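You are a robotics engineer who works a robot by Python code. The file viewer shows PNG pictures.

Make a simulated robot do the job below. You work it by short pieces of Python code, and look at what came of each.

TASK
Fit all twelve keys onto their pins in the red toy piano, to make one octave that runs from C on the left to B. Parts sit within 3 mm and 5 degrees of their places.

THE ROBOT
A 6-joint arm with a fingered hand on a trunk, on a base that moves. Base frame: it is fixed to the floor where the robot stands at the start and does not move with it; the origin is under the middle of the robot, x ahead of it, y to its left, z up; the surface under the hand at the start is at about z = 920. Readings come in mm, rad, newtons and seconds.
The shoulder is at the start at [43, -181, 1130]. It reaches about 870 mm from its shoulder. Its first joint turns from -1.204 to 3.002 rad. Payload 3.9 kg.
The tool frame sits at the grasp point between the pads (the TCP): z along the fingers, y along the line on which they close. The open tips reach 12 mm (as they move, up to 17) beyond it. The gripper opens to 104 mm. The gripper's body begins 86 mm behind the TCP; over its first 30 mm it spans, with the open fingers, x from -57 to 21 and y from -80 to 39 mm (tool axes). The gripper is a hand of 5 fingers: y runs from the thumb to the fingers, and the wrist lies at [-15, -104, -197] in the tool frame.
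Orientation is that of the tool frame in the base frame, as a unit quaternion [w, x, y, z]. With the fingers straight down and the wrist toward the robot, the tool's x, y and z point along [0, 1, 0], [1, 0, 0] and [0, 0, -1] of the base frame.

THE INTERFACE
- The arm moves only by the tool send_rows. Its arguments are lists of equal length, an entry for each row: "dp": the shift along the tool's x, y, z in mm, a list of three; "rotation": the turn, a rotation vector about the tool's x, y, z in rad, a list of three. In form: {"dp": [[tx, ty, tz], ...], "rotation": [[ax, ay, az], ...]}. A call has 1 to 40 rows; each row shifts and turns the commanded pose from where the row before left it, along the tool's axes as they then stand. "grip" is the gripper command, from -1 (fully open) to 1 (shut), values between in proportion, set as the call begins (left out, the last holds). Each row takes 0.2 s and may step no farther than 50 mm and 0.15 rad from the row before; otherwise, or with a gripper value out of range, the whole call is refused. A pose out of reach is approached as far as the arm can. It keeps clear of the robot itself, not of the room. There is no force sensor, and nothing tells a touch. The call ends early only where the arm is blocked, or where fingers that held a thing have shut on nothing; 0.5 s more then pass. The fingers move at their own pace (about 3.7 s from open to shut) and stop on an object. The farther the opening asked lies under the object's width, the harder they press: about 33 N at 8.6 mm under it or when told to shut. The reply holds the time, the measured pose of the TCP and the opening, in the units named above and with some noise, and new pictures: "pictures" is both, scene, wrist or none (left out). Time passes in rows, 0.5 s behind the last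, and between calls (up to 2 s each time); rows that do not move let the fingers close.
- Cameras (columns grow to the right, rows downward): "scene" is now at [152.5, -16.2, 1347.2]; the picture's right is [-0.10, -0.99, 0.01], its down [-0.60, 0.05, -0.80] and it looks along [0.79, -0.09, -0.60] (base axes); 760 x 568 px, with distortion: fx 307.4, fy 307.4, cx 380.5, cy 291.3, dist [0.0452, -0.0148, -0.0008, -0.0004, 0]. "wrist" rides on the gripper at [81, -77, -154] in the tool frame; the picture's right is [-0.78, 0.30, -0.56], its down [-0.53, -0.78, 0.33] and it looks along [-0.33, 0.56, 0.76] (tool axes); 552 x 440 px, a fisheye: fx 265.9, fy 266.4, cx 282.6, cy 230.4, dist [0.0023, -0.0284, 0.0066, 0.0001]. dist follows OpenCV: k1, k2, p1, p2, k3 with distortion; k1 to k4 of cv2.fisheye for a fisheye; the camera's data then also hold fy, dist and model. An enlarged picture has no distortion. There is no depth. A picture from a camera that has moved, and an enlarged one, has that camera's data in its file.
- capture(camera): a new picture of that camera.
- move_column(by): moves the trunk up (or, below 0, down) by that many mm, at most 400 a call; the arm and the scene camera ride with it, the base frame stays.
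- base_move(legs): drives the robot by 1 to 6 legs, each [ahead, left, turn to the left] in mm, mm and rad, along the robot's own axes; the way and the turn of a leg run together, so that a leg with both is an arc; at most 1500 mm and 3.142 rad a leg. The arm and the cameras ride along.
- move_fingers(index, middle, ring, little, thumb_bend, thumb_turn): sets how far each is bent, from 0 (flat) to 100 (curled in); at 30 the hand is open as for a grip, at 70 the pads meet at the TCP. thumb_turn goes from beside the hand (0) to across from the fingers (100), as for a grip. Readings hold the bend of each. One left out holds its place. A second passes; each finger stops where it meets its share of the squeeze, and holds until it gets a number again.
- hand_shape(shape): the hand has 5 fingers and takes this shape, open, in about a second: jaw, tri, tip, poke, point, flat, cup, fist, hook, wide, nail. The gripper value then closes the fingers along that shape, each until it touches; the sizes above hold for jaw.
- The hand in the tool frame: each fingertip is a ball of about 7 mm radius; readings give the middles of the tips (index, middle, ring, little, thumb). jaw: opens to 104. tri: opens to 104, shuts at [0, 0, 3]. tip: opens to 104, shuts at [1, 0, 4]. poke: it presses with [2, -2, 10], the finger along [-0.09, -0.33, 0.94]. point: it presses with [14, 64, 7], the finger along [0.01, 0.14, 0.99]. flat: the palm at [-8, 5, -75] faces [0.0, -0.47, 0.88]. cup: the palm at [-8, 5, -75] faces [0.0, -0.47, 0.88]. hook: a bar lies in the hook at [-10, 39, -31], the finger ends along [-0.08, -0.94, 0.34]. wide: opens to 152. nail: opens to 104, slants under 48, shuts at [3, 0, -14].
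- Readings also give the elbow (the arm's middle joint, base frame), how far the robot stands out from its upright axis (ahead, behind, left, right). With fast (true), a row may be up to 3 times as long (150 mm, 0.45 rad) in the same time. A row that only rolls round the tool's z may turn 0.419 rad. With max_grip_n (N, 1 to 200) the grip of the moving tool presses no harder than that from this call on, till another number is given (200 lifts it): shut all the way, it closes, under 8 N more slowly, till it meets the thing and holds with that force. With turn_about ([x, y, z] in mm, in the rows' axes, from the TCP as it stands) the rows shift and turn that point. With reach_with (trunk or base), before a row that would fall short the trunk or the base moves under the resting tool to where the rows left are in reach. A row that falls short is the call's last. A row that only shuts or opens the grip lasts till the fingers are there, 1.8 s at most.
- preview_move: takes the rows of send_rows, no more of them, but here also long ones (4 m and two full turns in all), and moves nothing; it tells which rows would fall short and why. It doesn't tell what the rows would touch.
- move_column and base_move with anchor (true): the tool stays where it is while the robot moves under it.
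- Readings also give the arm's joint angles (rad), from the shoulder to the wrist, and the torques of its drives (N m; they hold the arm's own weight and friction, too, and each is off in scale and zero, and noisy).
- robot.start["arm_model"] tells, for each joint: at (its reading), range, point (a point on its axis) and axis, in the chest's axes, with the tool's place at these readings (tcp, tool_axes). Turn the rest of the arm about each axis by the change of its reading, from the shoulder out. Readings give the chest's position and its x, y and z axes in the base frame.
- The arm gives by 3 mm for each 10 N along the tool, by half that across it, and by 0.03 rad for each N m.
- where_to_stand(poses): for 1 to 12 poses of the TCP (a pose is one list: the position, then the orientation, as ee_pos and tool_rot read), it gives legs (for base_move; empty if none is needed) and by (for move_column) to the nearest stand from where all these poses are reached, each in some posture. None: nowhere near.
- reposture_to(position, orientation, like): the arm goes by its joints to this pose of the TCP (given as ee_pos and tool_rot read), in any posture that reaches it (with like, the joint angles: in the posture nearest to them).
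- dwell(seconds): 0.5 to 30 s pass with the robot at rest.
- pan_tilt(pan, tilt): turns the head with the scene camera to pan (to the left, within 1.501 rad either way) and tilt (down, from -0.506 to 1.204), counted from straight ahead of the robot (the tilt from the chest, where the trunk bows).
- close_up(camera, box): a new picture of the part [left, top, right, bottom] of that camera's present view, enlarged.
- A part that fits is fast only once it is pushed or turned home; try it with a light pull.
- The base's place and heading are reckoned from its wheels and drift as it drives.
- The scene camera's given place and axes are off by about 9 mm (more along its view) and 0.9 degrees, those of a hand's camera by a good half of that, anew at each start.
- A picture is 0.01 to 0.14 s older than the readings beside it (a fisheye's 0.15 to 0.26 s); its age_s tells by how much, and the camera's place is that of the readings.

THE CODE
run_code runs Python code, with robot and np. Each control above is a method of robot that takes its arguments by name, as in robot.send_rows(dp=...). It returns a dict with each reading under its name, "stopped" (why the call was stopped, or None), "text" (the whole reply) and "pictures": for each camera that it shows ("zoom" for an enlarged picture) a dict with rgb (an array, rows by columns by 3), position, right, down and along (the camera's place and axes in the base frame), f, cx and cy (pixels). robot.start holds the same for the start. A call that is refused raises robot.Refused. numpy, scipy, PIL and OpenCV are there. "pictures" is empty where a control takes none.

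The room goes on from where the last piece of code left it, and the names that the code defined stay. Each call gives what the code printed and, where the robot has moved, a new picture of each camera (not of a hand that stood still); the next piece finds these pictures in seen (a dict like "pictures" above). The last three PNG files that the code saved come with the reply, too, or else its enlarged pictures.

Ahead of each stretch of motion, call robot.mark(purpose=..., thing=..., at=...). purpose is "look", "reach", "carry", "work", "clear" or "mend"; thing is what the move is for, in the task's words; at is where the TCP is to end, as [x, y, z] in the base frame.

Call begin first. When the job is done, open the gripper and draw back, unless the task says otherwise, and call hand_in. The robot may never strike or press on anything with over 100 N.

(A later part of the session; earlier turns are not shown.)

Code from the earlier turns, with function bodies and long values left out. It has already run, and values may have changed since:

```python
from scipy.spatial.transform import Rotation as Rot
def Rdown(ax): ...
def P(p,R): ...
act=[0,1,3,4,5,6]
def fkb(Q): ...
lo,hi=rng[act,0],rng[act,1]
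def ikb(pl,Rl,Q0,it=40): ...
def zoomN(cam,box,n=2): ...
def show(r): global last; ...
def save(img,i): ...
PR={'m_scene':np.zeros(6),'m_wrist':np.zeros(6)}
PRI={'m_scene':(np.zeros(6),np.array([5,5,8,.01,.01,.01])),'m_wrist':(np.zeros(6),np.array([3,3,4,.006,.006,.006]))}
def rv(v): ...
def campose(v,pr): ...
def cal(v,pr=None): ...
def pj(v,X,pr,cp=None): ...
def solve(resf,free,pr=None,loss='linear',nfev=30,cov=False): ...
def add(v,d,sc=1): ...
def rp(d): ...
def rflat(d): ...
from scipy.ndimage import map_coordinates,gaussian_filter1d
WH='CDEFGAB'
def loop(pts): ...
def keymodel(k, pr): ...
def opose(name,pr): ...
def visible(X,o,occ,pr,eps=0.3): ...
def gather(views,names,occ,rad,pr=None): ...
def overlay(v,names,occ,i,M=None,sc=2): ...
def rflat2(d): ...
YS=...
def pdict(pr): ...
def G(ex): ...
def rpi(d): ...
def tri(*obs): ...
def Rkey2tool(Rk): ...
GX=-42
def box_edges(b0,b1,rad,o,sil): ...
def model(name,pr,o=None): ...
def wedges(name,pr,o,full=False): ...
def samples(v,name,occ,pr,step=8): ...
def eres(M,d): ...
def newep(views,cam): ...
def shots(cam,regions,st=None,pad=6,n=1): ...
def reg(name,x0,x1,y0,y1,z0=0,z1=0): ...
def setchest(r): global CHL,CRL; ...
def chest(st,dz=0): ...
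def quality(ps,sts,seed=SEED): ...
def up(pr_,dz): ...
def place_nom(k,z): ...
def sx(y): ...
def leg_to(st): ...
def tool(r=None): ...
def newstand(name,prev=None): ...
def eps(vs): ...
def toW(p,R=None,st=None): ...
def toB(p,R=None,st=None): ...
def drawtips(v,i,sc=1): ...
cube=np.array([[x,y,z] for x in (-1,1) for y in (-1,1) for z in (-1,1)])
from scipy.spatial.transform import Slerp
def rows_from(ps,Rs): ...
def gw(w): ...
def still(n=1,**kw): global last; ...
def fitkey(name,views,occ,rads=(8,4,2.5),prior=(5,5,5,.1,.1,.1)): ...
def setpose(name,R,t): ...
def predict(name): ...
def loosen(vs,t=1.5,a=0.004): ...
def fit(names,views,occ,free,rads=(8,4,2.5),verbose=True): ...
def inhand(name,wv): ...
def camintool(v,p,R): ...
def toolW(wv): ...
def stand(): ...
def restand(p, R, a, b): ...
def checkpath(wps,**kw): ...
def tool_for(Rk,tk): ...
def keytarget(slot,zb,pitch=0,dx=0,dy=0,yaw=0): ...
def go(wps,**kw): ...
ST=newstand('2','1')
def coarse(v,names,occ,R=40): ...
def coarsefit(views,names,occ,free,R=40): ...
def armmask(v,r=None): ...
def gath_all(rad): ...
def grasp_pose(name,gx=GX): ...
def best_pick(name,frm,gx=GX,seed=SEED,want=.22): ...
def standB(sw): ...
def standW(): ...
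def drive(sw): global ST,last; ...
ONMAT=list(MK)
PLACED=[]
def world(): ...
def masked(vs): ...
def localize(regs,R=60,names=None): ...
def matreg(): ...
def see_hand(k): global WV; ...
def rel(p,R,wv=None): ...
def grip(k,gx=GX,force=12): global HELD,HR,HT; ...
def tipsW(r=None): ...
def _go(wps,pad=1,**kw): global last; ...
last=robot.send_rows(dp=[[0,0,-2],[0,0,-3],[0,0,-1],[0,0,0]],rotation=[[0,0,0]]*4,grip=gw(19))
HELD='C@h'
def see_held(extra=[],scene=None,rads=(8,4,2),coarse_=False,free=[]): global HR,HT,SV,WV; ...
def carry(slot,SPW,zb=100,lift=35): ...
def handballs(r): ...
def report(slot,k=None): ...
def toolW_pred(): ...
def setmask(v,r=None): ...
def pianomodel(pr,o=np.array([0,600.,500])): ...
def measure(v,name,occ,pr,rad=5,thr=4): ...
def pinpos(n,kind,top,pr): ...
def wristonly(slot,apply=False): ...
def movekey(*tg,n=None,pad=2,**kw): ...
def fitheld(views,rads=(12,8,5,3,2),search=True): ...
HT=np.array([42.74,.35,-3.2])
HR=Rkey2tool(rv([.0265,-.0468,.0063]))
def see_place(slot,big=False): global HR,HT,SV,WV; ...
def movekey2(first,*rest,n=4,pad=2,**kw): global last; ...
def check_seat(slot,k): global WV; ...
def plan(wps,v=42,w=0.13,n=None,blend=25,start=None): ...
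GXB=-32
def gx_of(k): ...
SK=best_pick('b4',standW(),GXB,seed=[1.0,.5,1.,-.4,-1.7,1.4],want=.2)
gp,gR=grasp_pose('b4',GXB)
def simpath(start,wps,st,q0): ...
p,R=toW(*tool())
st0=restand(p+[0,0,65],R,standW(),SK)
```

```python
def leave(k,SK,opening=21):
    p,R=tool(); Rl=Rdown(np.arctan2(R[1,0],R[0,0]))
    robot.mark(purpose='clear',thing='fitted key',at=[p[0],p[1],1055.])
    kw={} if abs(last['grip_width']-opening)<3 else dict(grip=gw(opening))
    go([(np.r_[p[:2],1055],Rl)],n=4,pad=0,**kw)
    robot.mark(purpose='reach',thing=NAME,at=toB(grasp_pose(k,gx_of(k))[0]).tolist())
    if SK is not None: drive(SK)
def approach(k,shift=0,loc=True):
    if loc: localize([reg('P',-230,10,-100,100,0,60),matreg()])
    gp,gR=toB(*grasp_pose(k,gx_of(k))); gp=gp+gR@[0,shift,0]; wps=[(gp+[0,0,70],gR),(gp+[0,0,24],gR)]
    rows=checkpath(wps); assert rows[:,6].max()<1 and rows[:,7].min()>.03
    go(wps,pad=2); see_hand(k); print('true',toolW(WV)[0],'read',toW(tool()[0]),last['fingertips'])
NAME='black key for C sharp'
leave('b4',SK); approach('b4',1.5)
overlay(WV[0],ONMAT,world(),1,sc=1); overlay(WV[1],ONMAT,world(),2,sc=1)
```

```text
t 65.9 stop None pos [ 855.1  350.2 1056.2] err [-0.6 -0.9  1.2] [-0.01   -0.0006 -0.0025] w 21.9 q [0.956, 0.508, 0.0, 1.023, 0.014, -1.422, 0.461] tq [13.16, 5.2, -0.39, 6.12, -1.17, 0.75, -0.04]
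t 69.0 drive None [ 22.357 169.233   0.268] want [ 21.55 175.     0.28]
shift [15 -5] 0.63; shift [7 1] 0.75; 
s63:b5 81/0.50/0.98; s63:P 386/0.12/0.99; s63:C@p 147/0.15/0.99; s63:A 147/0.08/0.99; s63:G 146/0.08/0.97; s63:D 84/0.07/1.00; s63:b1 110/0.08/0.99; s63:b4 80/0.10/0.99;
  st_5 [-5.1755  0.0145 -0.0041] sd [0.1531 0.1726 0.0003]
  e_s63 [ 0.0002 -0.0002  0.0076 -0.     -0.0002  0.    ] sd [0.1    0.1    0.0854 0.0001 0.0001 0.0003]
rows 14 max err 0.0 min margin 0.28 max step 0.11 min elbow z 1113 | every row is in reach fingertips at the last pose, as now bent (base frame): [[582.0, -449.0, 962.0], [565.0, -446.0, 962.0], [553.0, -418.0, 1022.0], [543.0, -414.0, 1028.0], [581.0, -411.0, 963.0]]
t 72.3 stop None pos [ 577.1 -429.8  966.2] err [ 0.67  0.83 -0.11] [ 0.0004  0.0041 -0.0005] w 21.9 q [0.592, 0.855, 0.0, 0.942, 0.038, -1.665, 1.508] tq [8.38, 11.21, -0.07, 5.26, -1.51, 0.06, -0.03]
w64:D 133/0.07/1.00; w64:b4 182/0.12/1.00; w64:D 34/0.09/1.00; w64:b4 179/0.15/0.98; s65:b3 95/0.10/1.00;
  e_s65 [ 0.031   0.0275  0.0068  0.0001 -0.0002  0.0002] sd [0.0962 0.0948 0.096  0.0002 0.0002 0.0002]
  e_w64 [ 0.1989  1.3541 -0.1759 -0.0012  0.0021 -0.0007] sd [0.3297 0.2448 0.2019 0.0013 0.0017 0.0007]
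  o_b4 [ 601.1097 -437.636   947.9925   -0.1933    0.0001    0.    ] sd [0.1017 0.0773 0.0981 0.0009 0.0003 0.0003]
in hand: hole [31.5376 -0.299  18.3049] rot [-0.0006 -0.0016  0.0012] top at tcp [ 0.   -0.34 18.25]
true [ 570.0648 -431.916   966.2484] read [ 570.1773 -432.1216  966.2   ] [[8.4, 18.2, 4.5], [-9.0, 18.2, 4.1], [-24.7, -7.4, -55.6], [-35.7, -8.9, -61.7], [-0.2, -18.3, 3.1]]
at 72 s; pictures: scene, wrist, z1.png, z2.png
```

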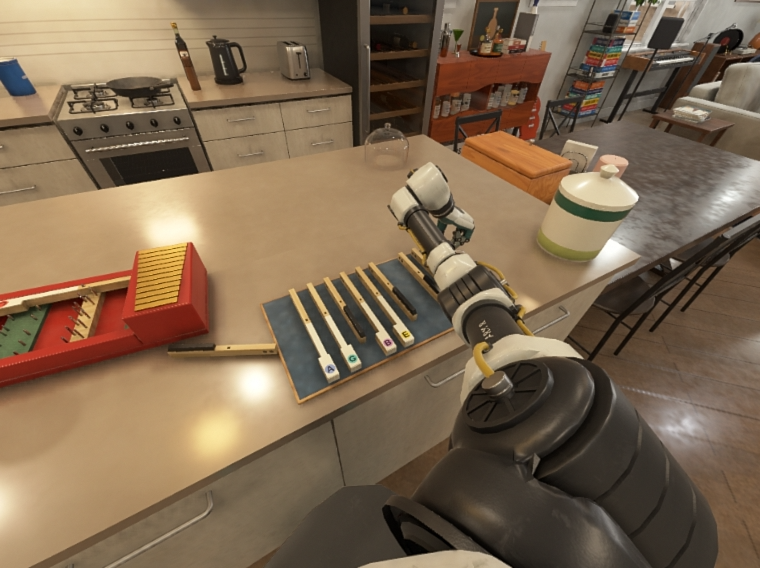

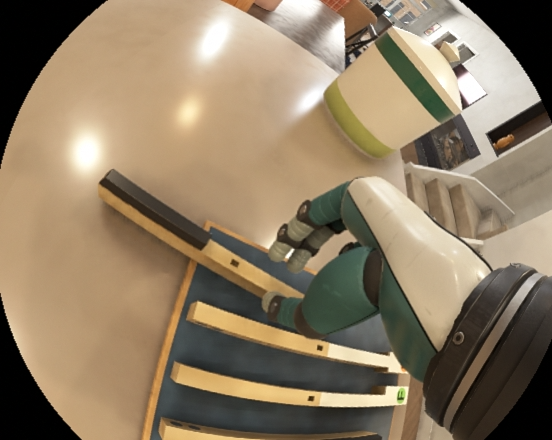

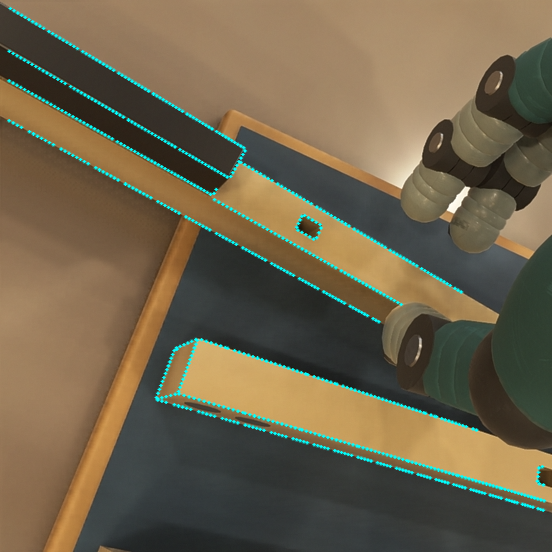

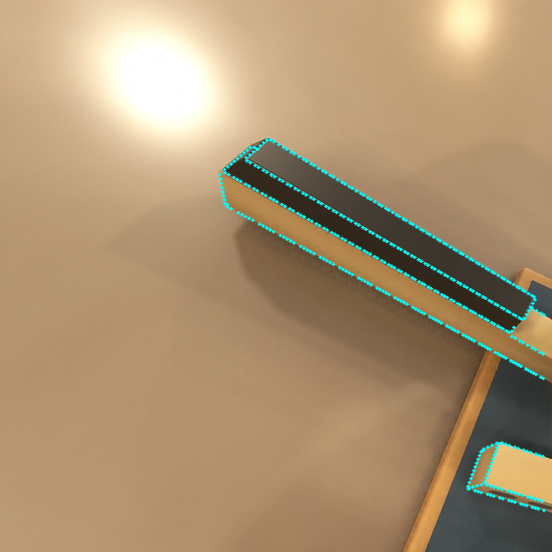

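```python
def grip(k,shift=0,force=14,dz=0):
    global HT,HR,HELD
    gp,gR=grasp_pose(k,gx_of(k)); tg=rel(gp+gR@[0,shift,-dz],gR); assert abs(tg[0][2]-gp[2]-dz)<3,'height doubtful'
    go([tg],n=4,pad=0); assert abs(tool()[0][2]-tg[0][2])<3.2,'not down'
    still(1,grip=1,max_grip_n=force)
    Rk,tk=opose(k,PR); HT=np.array([-gx_of(k)+.3,.8,-4.3]); HR=Rkey2tool(rv([.03,-.025,.015])); HELD=k+'@h'; ONMAT.remove(k)
    assert 7<last['grip_width']<14
def best_place(slot,frm,want=.25):
    ps=[P(*tool_for(*keytarget(slot,zb,pt))) for zb,pt in ((14,.1),(95,.03))]
    sts=[(sx(y)+dx,y,h,0) for y in np.arange(100,601,20) for h in np.arange(.2,.76,.04) for dx in (-5,-35)]
    ql,Qs=quality(ps,sts); A=np.array(sts); cost=np.hypot(A[:,0]-frm[0],A[:,1]-frm[1])+300*np.abs(A[:,2]-frm[2])
    j=np.argmax(np.minimum(ql,want)*4000-cost); print('stand',A[j,:3],'quality %.2f'%ql[j],Qs[0][j].round(2)); return tuple(A[j,:3])
def carry(slot,SPW=None,zb=95,lift=55):
    SPW=SPW or best_place(slot,standW())
    robot.mark(purpose='carry',thing=NAME,at=toB(tool_for(*keytarget(slot,14,.1))[0]).tolist())
    hp,hR=tool_for(*keytarget(slot,zb,0.03,dy=2)); cp_,cR_=toB(*restand(hp,hR,SPW,standW()))
    p,R=tool(); wps=[(p+[0,0,lift],R),(cp_,cR_)]
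    rows=checkpath(wps); assert rows[:,6].max()<1 and rows[:,7].min()>.03
    go(wps,pad=0); assert last['grip_width']>6
    drive(SPW); assert last['grip_width']>6
grip('b4',1.5); carry('C#')
```

```text
t 73.6 stop None pos [ 575.3 -431.4  942.1] err [-1.21 -0.54 -0.15] [ 0.0006  0.0016 -0.0012] w 21.9 q [0.583, 0.833, 0.0, 0.89, 0.026, -1.606, 1.525] tq [8.67, 11.95, -0.39, 5.32, -1.55, 0.18, -0.02]
t 75.2 None [575.3, -431.5, 942.2] w 5.2 [[9.4, 7.6, 3.8], [-9.3, 8.7, 4.5], [-25.4, -6.5, -61.0], [-36.2, -7.0, -66.6], [-0.6, -13.2, 2.7]] [68.0, 69.0, 99.0, 100.0, 66.0, 100.0]
Traceback (most recent call last):
  File "code58", line 22, in <module>
    grip('b4',1.5); carry('C#')
    ~~~~^^^^^^^^^^
  File "code58", line 8, in grip
    assert 7<last['grip_width']<14
           ^^^^^^^^^^^^^^^^^^^^^^^
AssertionError
at 75 s; pictures: scene, wrist
```

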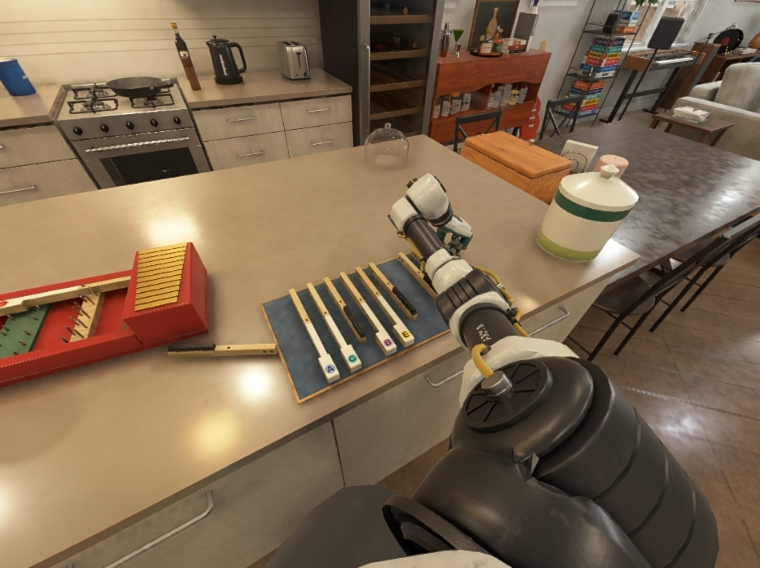

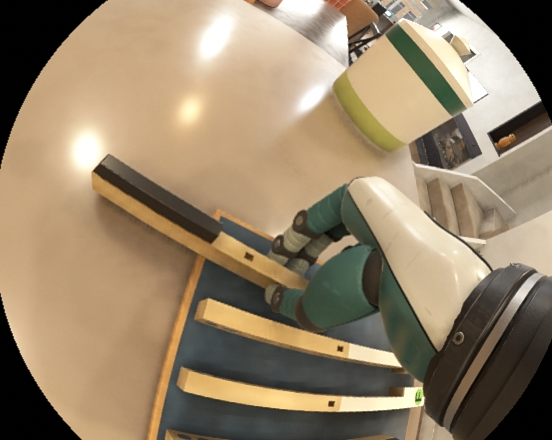

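```python
def see_grip():
    global WV,HT,HR
    k=HELD; L=155 if k[0] in WH else 120; predict(k)
    WV=masked(shots('wrist',[reg(k,-40,50,-35,45),reg(k,40,L,-20,45)],ST)); loosen(WV,2,.003)
    fitheld(WV); HT,HR=inhand(k,WV)
see_grip(); overlay(WV[0],[HELD],[HELD],1,sc=1)
a,=shots('wrist',[tipsW().mean(0)+cube*15],ST); save(a['rgb'],2)
```

```text
w66:b4@h 195/0.22/0.96; w66:b4@h 177/0.23/0.98;
  o_b4@h [ 601.001  -436.7664  948.2781   -0.1516    0.0014    0.0318] sd [0.1218 0.2283 0.4877 0.0026 0.0054 0.0018]
in hand: hole [31.5908 -1.98   -5.6387] rot [ 0.0314 -0.0027 -0.0389] top at tcp [ 0.02 -0.75 -5.7 ]
at 75 s; pictures: z1.png, z2.png
```

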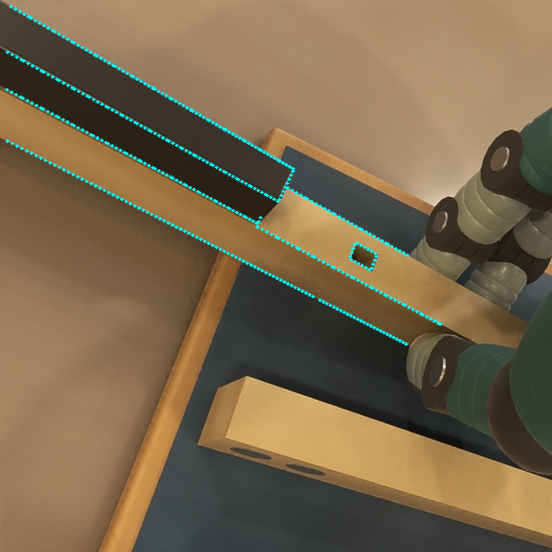

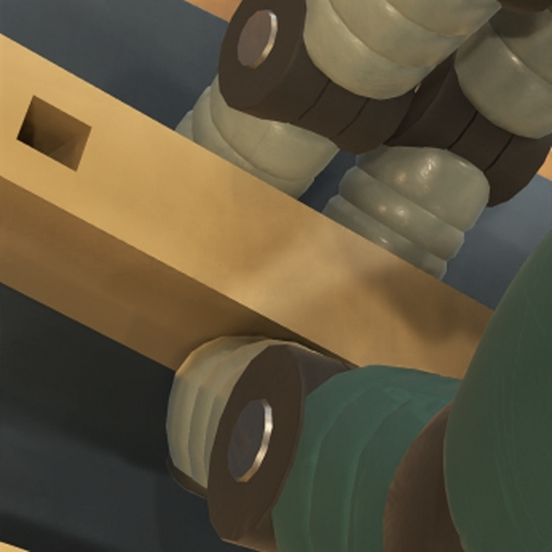

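```python
def grip(k,shift=0,force=14,dz=0):
    global HT,HR,HELD
    gp,gR=grasp_pose(k,gx_of(k)); tg=rel(gp+gR@[0,shift,-dz],gR); assert abs(tg[0][2]-gp[2]-dz)<3,'height doubtful'
    go([tg],n=4,pad=0); assert abs(tool()[0][2]-tg[0][2])<3.2,'not down'
    still(1,grip=1,max_grip_n=force)
    HT=np.array([-gx_of(k),0,-5.5]); HR=Rkey2tool(rv([.03,0,0])); HELD=k+'@h'; ONMAT.remove(k)
    see_grip(); assert 3<last['grip_width']<14 and HT[2]<-3.8
def carry(slot,SPW=None,zb=95,lift=55):
    global HT,HR
    HT=np.array([HT[0],0,HT[2]+.8]); HR=Rkey2tool(rv([.03,-.02,0]))
    SPW=SPW or best_place(slot,standW())
    robot.mark(purpose='carry',thing=NAME,at=toB(tool_for(*keytarget(slot,14,.1))[0]).tolist())
    hp,hR=tool_for(*keytarget(slot,zb,0.03,dy=2)); cp_,cR_=toB(*restand(hp,hR,SPW,standW()))
    p,R=tool(); wps=[(p+[0,0,lift],R),(cp_,cR_)]
    rows=checkpath(wps); assert rows[:,6].max()<1 and rows[:,7].min()>.03
    go(wps,pad=0); assert last['grip_width']>3
    drive(SPW); assert last['grip_width']>3
carry('C#')
```

```text
stand [ 27.16 260.     0.76] quality 0.25 [   1.03    0.3     0.67   -0.34   -1.23    0.74   49.83 1140.63]
rows 14 max err 0.0 min margin 0.29 max step 0.09 min elbow z 1109 | every row is in reach fingertips at the last pose, as now bent (base frame): [[794.0, -132.0, 1059.0], [783.0, -147.0, 1059.0], [760.0, -148.0, 1124.0], [753.0, -156.0, 1130.0], [771.0, -127.0, 1059.0]]
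t 78.5 stop None pos [ 781.9 -133.3 1062.4] err [ 2.56  1.64 -1.52] [ 0.0009 -0.0035 -0.0018] w 5.4 q [1.082, 0.337, 0.0, 0.838, -0.271, -1.401, 0.667] tq [14.57, 3.89, -0.2, 7.04, -1.34, 0.91, 0.0]
t 80.8 drive None [ 23.802 265.699   0.771] want [ 27.16 260.     0.76]
at 81 s; pictures: scene, wrist
```

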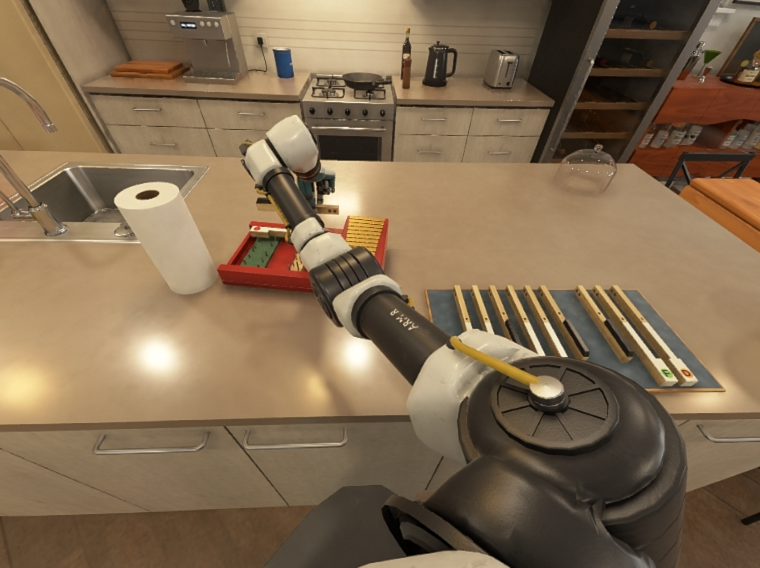

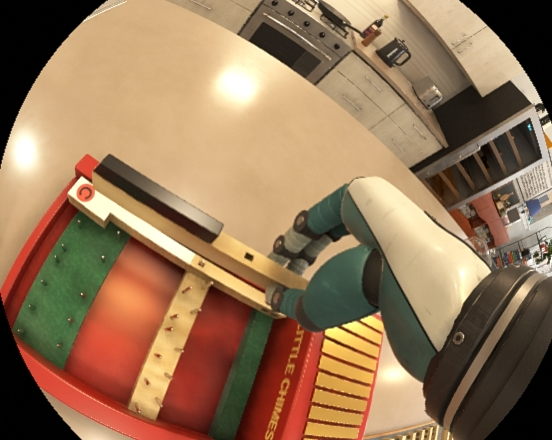

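```python
def arrive(slot):
    localize([reg('P',-30,165,-100,100)],names=['P']+PLACED); return see_place(slot,big=True)
arrive('C#'); overlay(WV[0],[HELD]+world(),[HELD]+world(),1,sc=1); overlay(WV[1],[HELD]+world(),[HELD]+world(),2,sc=1)
```

```text
shift [-18   4] 0.72; 
s68:P 201/0.13/0.98; s68:C@p 61/0.12/0.97;
  st_6 [-7.8287  0.9202 -0.014 ] sd [0.5005 0.6266 0.0008]
  e_s68 [-0.0003  0.0001  0.0063  0.      0.     -0.    ] sd [0.1    0.1    0.0973 0.0003 0.0002 0.0003]
piano n1632 med 0.12 in 0.99; key n535 med 0.12 in 0.95; [-0.0834  0.7917 -0.0063  0.0001  0.0035  0.0001]
in hand: hole [31.4251 -2.3959 -6.5373] rot [ 0.0372 -0.0128 -0.0304] top at tcp [ 0.02 -1.44 -6.92]
[[8.2, 7.5, 3.5], [-9.3, 8.7, 4.5]] [-0.7, -12.5, 3.3]
>> b4@h on C# hole bottom [ 5.05  3.27 95.53] front slot [ 4.96  6.37 92.81] yaw,pitch,roll [0.0304 0.0267 0.0124]
at 81 s; pictures: z1.png, z2.png
```

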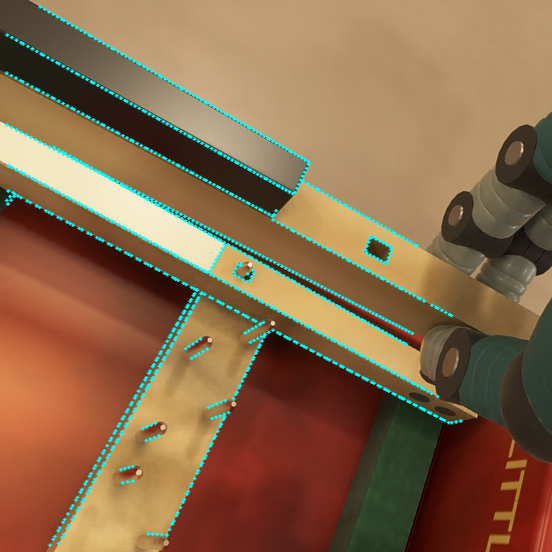

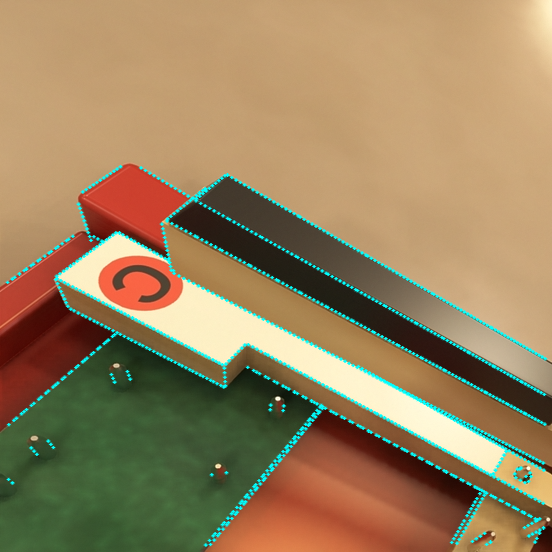

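```python
def cross(slot):
    k=HELD; keep={a:PR[a].copy() for a in eps(WV)+['o_'+k]}
    sv=masked(shots('scene',[np.r_[reg('P',-120,165,-100,100),reg(k,-100,150,-10,10)]],ST))
    fit(['P',k]+PLACED,WV+sv,world()+[k],eps(WV+sv)+['o_'+k],rads=(5,2),verbose=False); print('with scene:',end=' '); report(slot); PR.update(keep); return sv
def hover(slot,zb=32.5,pitch=.04,yaw=.006):
    movekey(keytarget(slot,68,.035,yaw=yaw),keytarget(slot,zb,pitch,yaw=yaw),n=6,blend=10); return see_place(slot)
hover('C#'); sv=cross('C#'); save(sv[0]['rgb'],1)
```

```text
t 82.5 stop None pos [842.6 347.4 999.9] err [ 0.87 -0.93  0.81] [-0.0039  0.0048  0.0061] w 5.5 q [0.995, 0.33, 0.0, 0.782, -0.295, -1.278, 0.757] tq [14.49, 4.39, -0.39, 6.77, -1.36, 0.81, 0.02]
piano n1277 med 0.13 in 0.98; key n598 med 0.14 in 0.93; [-0.7338  3.157   1.3964 -0.0014  0.0006 -0.    ]
in hand: hole [31.2934 -2.2785 -6.3106] rot [ 0.039  -0.0083 -0.033 ] top at tcp [ 0.02 -1.24 -6.55]
[[8.2, 7.5, 3.5], [-9.3, 8.7, 4.5]] [-0.7, -12.5, 3.3]
>> b4@h on C# hole bottom [ 1.    0.28 32.64] front slot [ 0.95  0.89 29.56] yaw,pitch,roll [ 0.006   0.0302 -0.0023]
with scene: >> b4@h on C# hole bottom [ 0.97 -0.19 31.66] front slot [ 0.94  0.91 29.53] yaw,pitch,roll [ 0.0108  0.0209 -0.0001]
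at 82 s; pictures: scene, wrist, z1.png
```

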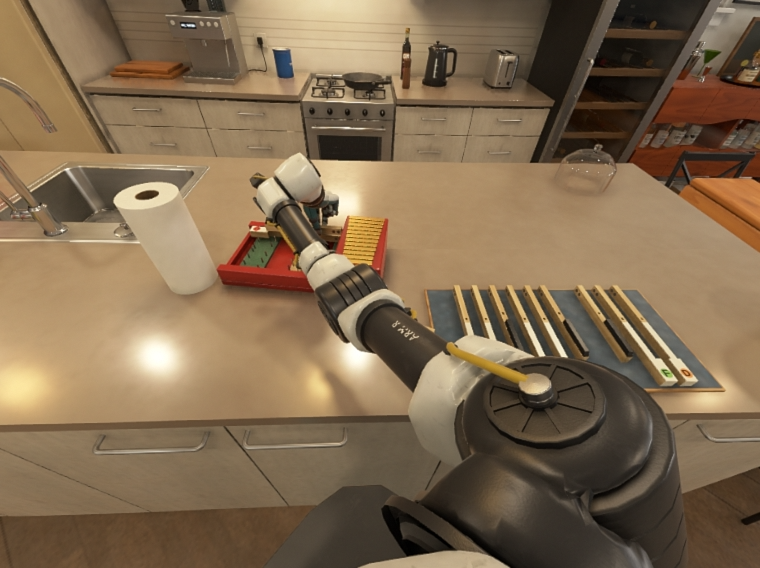

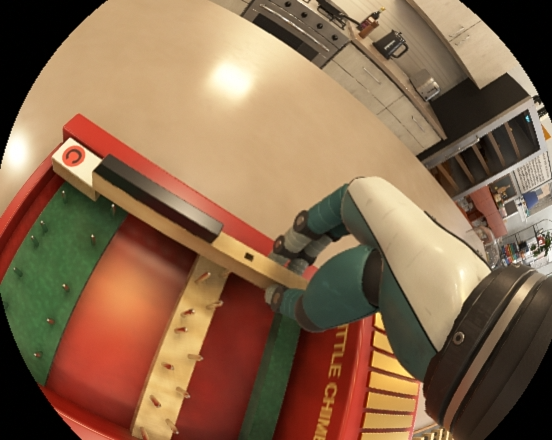

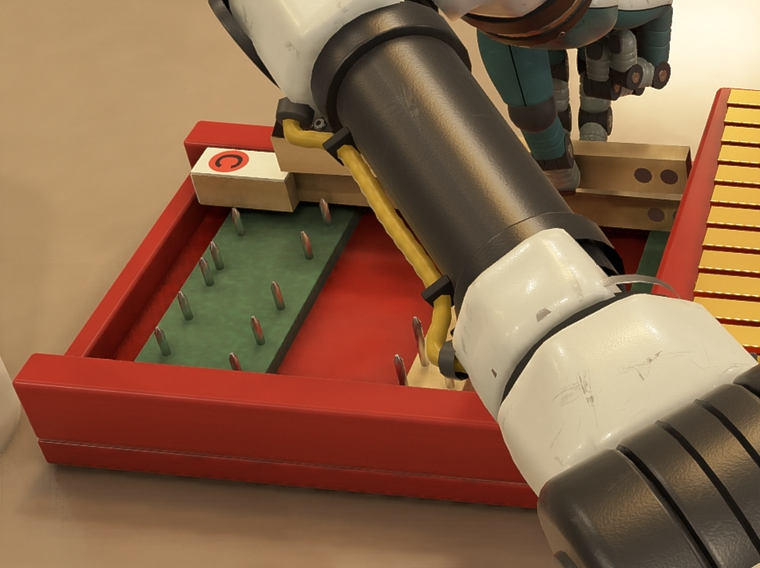

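```python
def thread(slot,yaw=.004,pitch=None):
    b='#' in slot; pitch=pitch or (.07 if b else .06)
    movekey2(keytarget(slot,30.5,.045,dx=-.2,yaw=yaw),keytarget(slot,21.5,pitch,dx=-.3,yaw=yaw/2),n=3)
    hb,fb,e=see_place(slot); assert hb[2]<24 and abs(hb[1])<1 and abs(e[1]-pitch)<.025 and abs(fb[1])<4,'not threaded'
def seat(slot,zb=None):
    b='#' in slot; pitch=.115 if b else .095; top=(HT+HR@[-HT[0],0,0])[2]
    zb=zb or float(np.clip(20.9+11.5-max(top,-6.2)-19.9-HT[0]*pitch,13,16)); print('zb',zb)
    movekey2(keytarget(slot,19.5,pitch-.025,dx=-.4),keytarget(slot,zb,pitch,dx=-.5),n=2)
    hb,fb,e=see_place(slot); assert hb[2]<18 and abs(fb[1])<1.1 and fb[2]<5.5,'front pin not in'
def release(slot,opening=21):
    k=HELD.split('@')[0]+'@p'; p=tool()[0]
    robot.mark(purpose='clear',thing=NAME,at=[p[0],p[1],1055.])
    still(2,grip=gw(opening)); hb,fb,e=check_seat(slot,k); overlay(WV[0],[k],world()+[k],1,sc=1)
    assert abs(hb[2])<1.5 and abs(fb[2])<1.5 and abs(fb[1])<1.2,'not seated'
    PLACED.append(k)
thread('C#'); seat('C#')
```

```text
t 83.9 stop None err [-0.48 -0.39  0.52] [ 0.0012 -0.0042 -0.0062] w 4.3 tq [14.07, 3.53, -0.27, 7.13, -1.44, 0.62, -0.04]
piano n1262 med 0.13 in 0.99; key n599 med 0.09 in 0.89; [-0.3338  1.6453  0.2176 -0.0011  0.0016  0.0005]
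in hand: hole [31.4843 -2.4371 -4.7888] rot [ 0.0485 -0.0208 -0.0493] top at tcp [ 0.05 -0.87 -5.41]
[[10.9, 8.2, 5.5], [-9.3, 8.7, 4.5]] [-0.7, -12.5, 3.3]
>> b4@h on C# hole bottom [-1.17 -0.4  19.66] front slot [-1.58  1.85 10.85] yaw,pitch,roll [0.0221 0.0865 0.0111]
zb 14.284782025148065
t 85.2 stop None err [-1.01  1.05  1.61] [0.0001 0.0011 0.0008] w 4.3 tq [13.45, 3.32, -0.43, 5.26, -0.98, 0.15, -0.12]
piano n1268 med 0.12 in 0.97; key n612 med 0.10 in 0.91; [ 0.5179  1.1431 -0.0514 -0.0008  0.0007 -0.0006]
in hand: hole [31.5239 -2.386  -5.1819] rot [ 0.0508 -0.0215 -0.0436] top at tcp [ 0.04 -1.   -5.83]
[[10.9, 8.2, 5.5], [-9.3, 8.7, 4.5]] [-0.7, -12.5, 3.3]
>> b4@h on C# hole bottom [-0.1   0.5  16.21] front slot [-0.78 -0.12  4.48] yaw,pitch,roll [-0.0061  0.1153  0.0032]
at 85 s; pictures: scene, wrist, 400_zoom.png, 401_zoom.png, 402_zoom.png
```

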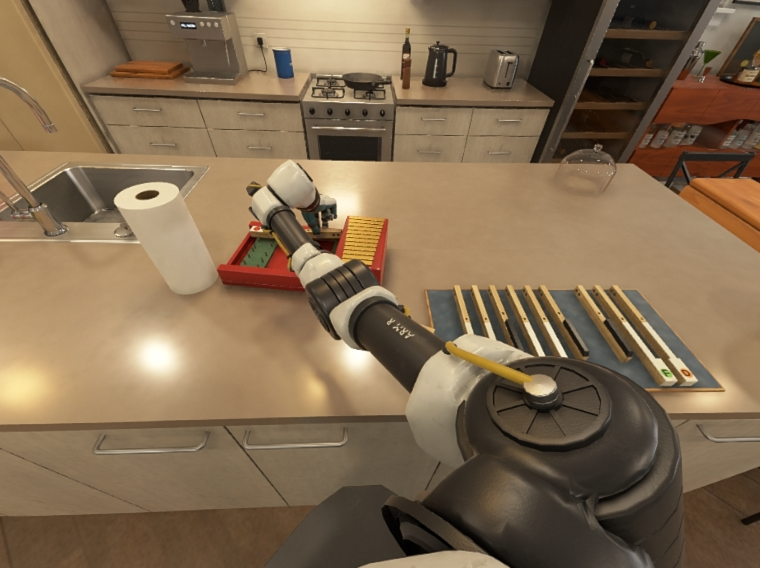

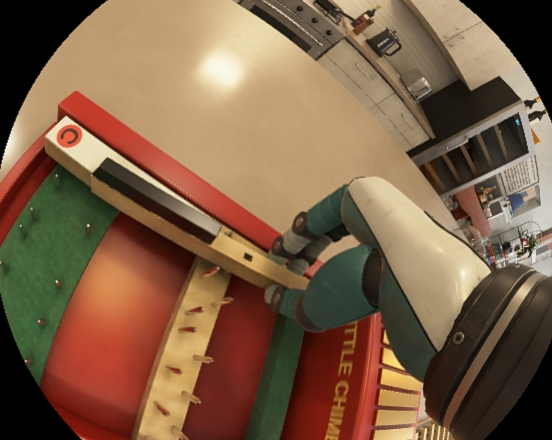

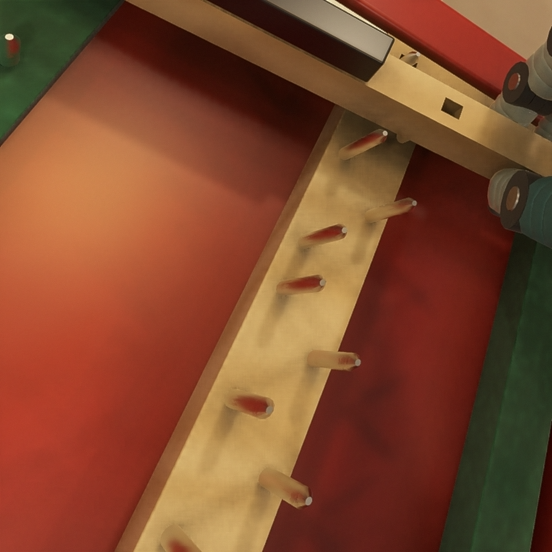

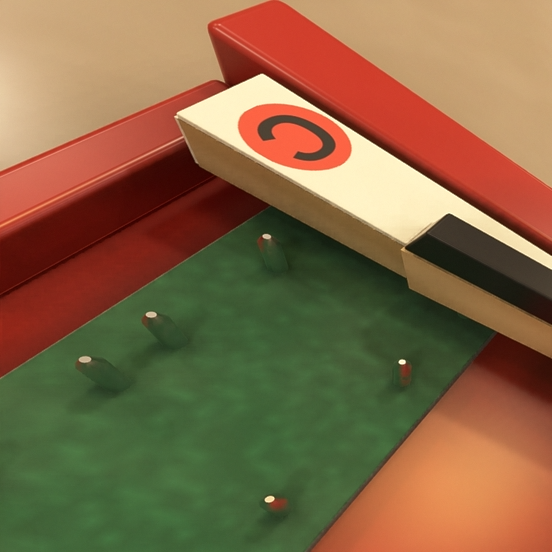

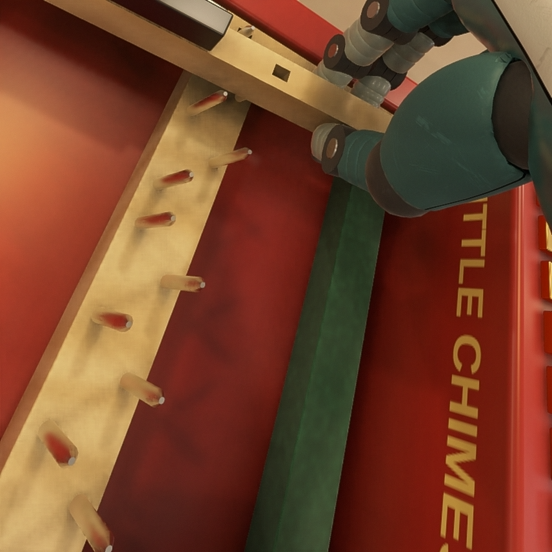

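```python
release('C#',opening=20)
```

```text
t 86.8 None [841.0, 346.8, 985.3] w 22.6 [[8.7, 17.7, 3.8], [-9.1, 17.2, 4.1], [-24.6, -7.3, -56.0], [-37.2, -7.9, -62.0], [0.3, -18.5, 3.1]] [62.0, 62.0, 95.0, 96.0, 61.0, 100.0]
w74:b4@p 196/0.11/0.99; w74:b4@p 174/0.08/0.86; w74:b4@p 128/0.05/0.98; w74:b4@p 88/0.04/0.95;
  o_b4@p [841.8833 366.3928 973.842    1.3787  -0.0019   0.0086] sd [0.1377 0.0872 0.2815 0.0019 0.0036 0.0014]
>> b4@p on C# hole bottom [-0.58 -0.21  0.41] front slot [-0.59 -0.15  0.64] yaw,pitch,roll [ 0.0007 -0.0022  0.0083]
at 87 s; pictures: scene, wrist, z1.png
```

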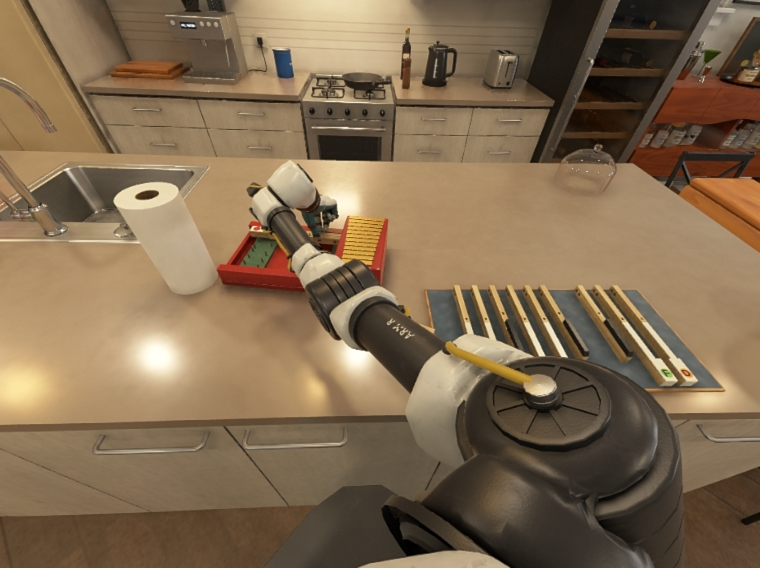

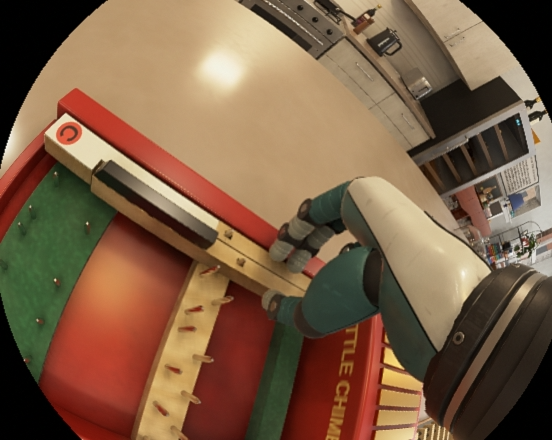

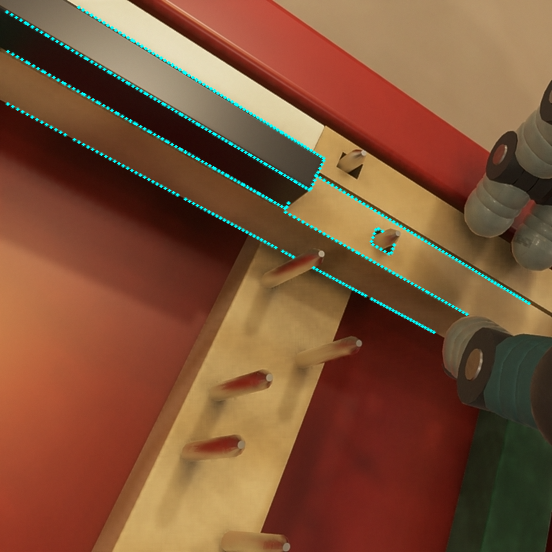

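```python
def dry(k,SK):
    gp,gR=grasp_pose(k,gx_of(k)); p,R=toW(*tool()); st0=restand(np.r_[p[:2],1055],Rdown(np.arctan2(R[1,0],R[0,0])),standW(),SK)
    rows=simpath(st0,[(gp+[0,0,70],gR),(gp+[0,0,24],gR)],SK,np.array(last['joint angles'])[act]); print('after drive',st0[0],'err %.1f margin %.2f step %.2f'%(rows[:,6].max(),rows[:,7].min(),rows[1:,8].max()))
    assert rows[:,6].max()<1 and rows[:,7].min()>.08 and rows[1:,8].max()<.3
NAME='D key'
SK=best_pick('D',standW()); dry('D',SK)
leave('D',SK); approach('D',-2.5)
overlay(WV[0],ONMAT,world(),1,sc=1)
```

```text
stand [  8.35 -25.     0.28] quality 0.22 [   0.49    0.94    1.21    1.49   -1.74   -1.39   48.09 1122.39]
after drive [ 763.0059 -338.3741 1055.    ] err 0.0 margin 0.21 step 0.14
t 88.0 stop None pos [ 839.8  347.5 1055.2] err [-1.2  0.7  0.2] [-0.0016 -0.0012  0.0001] w 22.7 q [1.096, 0.342, 0.0, 0.794, -0.264, -1.403, 0.714] tq [14.04, 3.59, -0.53, 6.27, -1.4, 0.66, -0.04]
t 91.4 drive None [  4.274 -20.351   0.266] want [  8.35 -25.     0.28]
shift [ 36 -13] 0.34; shift [15 -3] 0.74; 
s75:b5 177/0.45/0.90; s75:P 99/0.24/0.98; s75:A 142/0.10/0.99; s75:G 146/0.10/0.99; s75:B 143/0.23/1.00; s75:E 136/0.10/1.00; s75:b1 136/0.29/0.91; s75:b2 59/0.32/0.95;
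  st_7 [-6.7619  0.535   0.0039] sd [0.1651 0.2138 0.0004]
  e_s75 [ 0.0001 -0.     -0.0094  0.0003 -0.0002  0.    ] sd [0.1    0.1    0.0891 0.0002 0.0002 0.0003]
rows 22 max err 0.0 min margin 0.21 max step 0.14 min elbow z 1099 | every row is in reach fingertips at the last pose, as now bent (base frame): [[555.0, -379.0, 960.0], [573.0, -381.0, 960.0], [587.0, -406.0, 1019.0], [598.0, -408.0, 1027.0], [561.0, -415.0, 961.0]]
t 96.2 stop None pos [ 561.2 -398.2  964.4] err [ 0.35 -0.62 -1.89] [ 0.      0.0002 -0.0016] w 22.7 q [0.497, 0.977, 0.0, 1.253, 1.527, -1.758, -1.342] tq [8.41, 11.65, -0.12, 4.48, 0.02, 0.35, -0.02]
w76:F 111/0.11/1.00; w76:D 169/0.15/1.00; w76:b3 70/0.10/1.00; w76:F 110/0.05/1.00; w76:D 147/0.10/0.99; w76:b3 37/0.26/0.97; s77:F 219/0.17/0.98; s77:D 181/0.12/0.98; s77:b3 191/0.23/0.99;
  e_s77 [ 0.0266  0.096   0.0263  0.0002 -0.0002  0.0003] sd [0.091  0.0899 0.0947 0.0002 0.0002 0.0002]
  e_w76 [ 0.3064  0.8852  0.1414 -0.0014  0.0029  0.0003] sd [0.3196 0.1586 0.1808 0.0009 0.0011 0.0008]
  o_D [ 513.9189 -389.5944  947.9036    3.0761    0.0002   -0.    ] sd [0.0829 0.0437 0.0554 0.0005 0.0003 0.0003]
in hand: hole [42.097   3.2237 16.0087] rot [-0.0003  0.0021  0.0026] top at tcp [ 0.    3.11 16.1 ]
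true [ 555.6927 -395.4511  964.0122] read [ 555.9723 -395.494   964.4   ] [[8.7, 17.7, 3.8], [-9.1, 17.2, 4.1], [-24.8, -7.4, -55.1], [-36.6, -7.7, -62.2], [0.3, -18.5, 3.1]]
at 96 s; pictures: scene, wrist, z1.png
```

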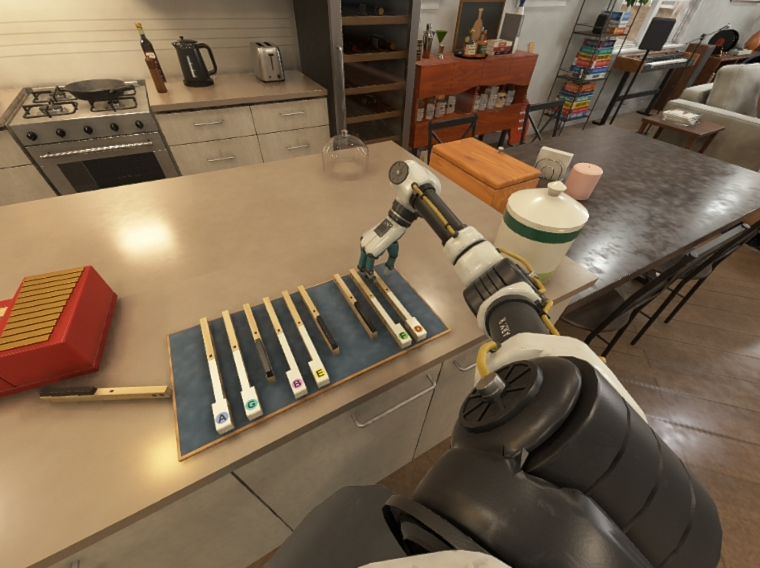

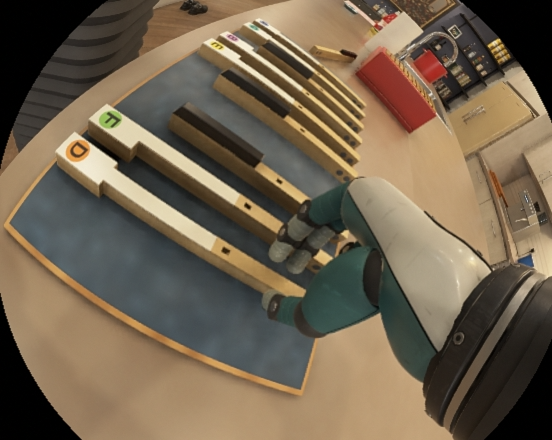

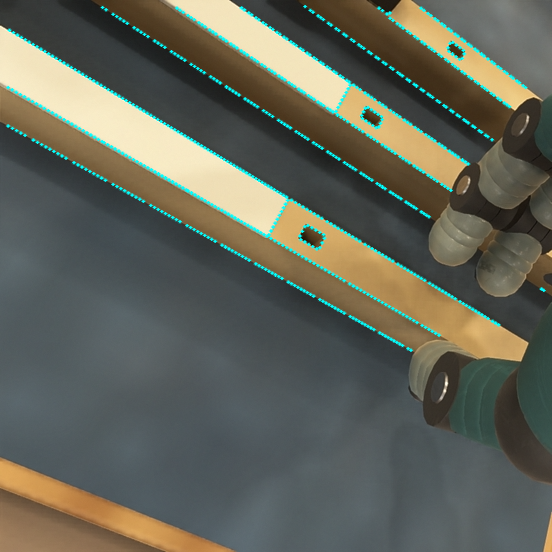

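```python
grip('D',-2.3,dz=.4); carry('D',best_place('D',standW(),want=.28))
```

```text
t 97.4 stop None pos [ 563.4 -397.3  942.9] err [ 2.26  0.08 -0.1 ] [ 0.0003 -0.0021 -0.0026] w 22.7 q [0.489, 0.946, 0.0, 1.218, 1.492, -1.738, -1.381] tq [8.68, 10.77, -0.29, 4.48, 0.05, 0.31, -0.04]
t 98.9 None [563.4, -397.2, 942.8] w 9.9 [[8.1, 11.4, 3.9], [-9.6, 10.3, 3.5], [-25.1, -7.6, -62.7], [-36.4, -7.2, -66.5], [-0.4, -11.6, 2.6]] [67.0, 67.0, 99.0, 100.0, 66.0, 100.0]
w78:D@h 164/0.14/1.00; w78:D@h 130/0.12/0.98;
  o_D@h [ 513.5155 -390.9888  947.8022    3.0684   -0.0046    0.0265] sd [0.1492 0.2661 0.5395 0.0025 0.005  0.003 ]
in hand: hole [42.7621  1.7577 -4.4452] rot [0.0241 0.0087 0.0089] top at tcp [ 0.    1.37 -4.08]
stand [ 27.16 260.     0.76] quality 0.28 [   1.      0.28    0.74   -0.36   -1.3     0.72   56.91 1130.58]
rows 22 max err 0.0 min margin 0.21 max step 0.14 min elbow z 1089 | every row is in reach fingertips at the last pose, as now bent (base frame): [[768.0, -314.0, 1062.0], [758.0, -327.0, 1063.0], [732.0, -327.0, 1128.0], [725.0, -335.0, 1133.0], [746.0, -306.0, 1064.0]]
t 104.0 stop None pos [ 755.  -313.4 1066.5] err [-0.34 -0.77  1.27] [0.0037 0.0045 0.0026] w 9.4 q [1.021, 0.314, 0.0, 0.977, -0.271, -1.485, 0.677] tq [14.31, 3.17, -0.51, 6.61, -1.28, 0.76, -0.03]
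t 106.4 drive None [ 26.873 250.467   0.764] want [ 27.16 260.     0.76]
at 106 s; pictures: scene, wrist, 427_zoom.png, 428_zoom.png
```

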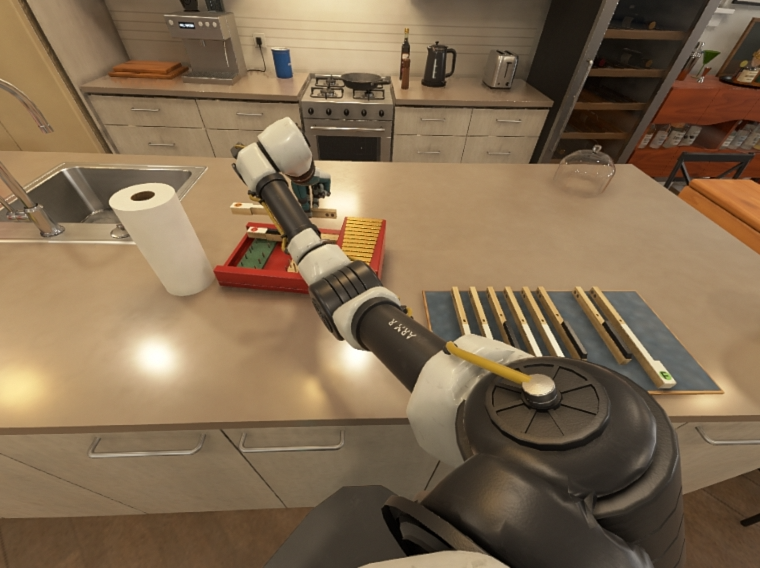

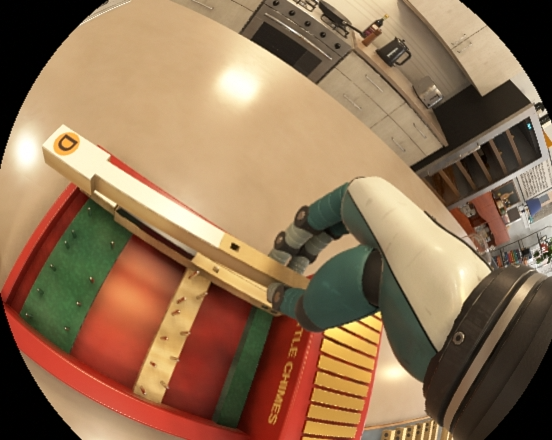

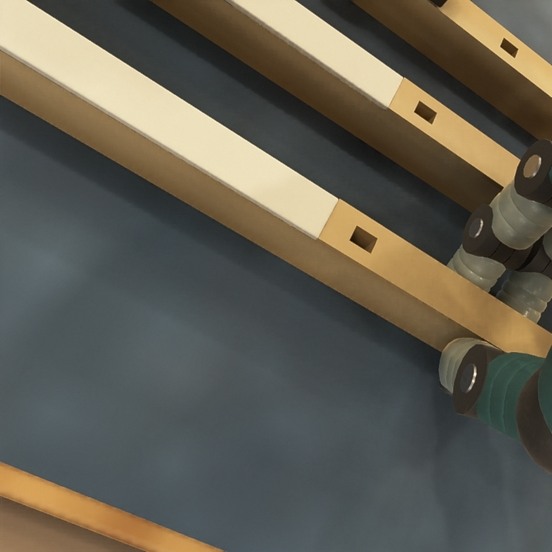

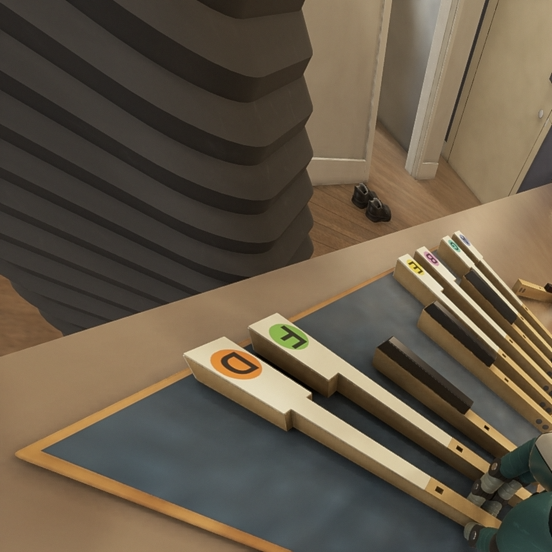

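```python
arrive('D'); hover('D',34,.02,.012); save(WV[1]['rgb'],1)
```

```text
shift [-14   5] 0.70; 
s79:P 181/0.16/0.98; s79:C@p 47/0.75/0.77;
  st_8 [-7.9408  2.2209 -0.0045] sd [0.5211 0.6849 0.0008]
  e_s79 [-0.0001  0.0002 -0.0008  0.      0.0002 -0.    ] sd [0.1    0.1    0.0978 0.0003 0.0002 0.0003]
piano n1624 med 0.16 in 0.93; key n533 med 0.20 in 0.98; [-1.1905  0.1385 -0.0926 -0.0015  0.0026 -0.0011]
in hand: hole [42.2437 -0.6635 -3.9922] rot [ 0.0451 -0.0046 -0.0437] top at tcp [ 0.04  1.18 -4.14]
[[9.9, 11.1, 3.0], [-9.2, 10.6, 3.6]] [-0.4, -11.6, 2.6]
>> D@h on D hole bottom [-0.2   4.89 95.41] front slot [-0.35 10.66 93.26] yaw,pitch,roll [0.0455 0.0169 0.0206]
t 108.1 stop None pos [ 830.8  345.9 1004.7] err [ 0.64 -1.32  0.89] [-0.0036  0.0038 -0.0003] w 9.3 q [0.939, 0.297, 0.0, 0.909, -0.312, -1.351, 0.778] tq [14.11, 3.6, -0.28, 6.6, -1.44, 0.79, -0.04]
piano n1251 med 0.14 in 0.95; key n649 med 0.14 in 0.87; [-1.6324  0.0195 -0.0368 -0.0021  0.0004 -0.0006]
in hand: hole [42.5757  0.2622 -3.9228] rot [ 0.0393 -0.0101 -0.0207] top at tcp [ 0.01  1.15 -4.34]
[[8.6, 12.2, 4.0], [-9.2, 10.6, 3.6]] [-0.5, -11.8, 3.3]
>> D@h on D hole bottom [ 1.28 -1.18 34.38] front slot [ 1.23 -2.66 31.38] yaw,pitch,roll [-0.0116  0.0236 -0.0088]
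at 108 s; pictures: scene, wrist, z1.png
```

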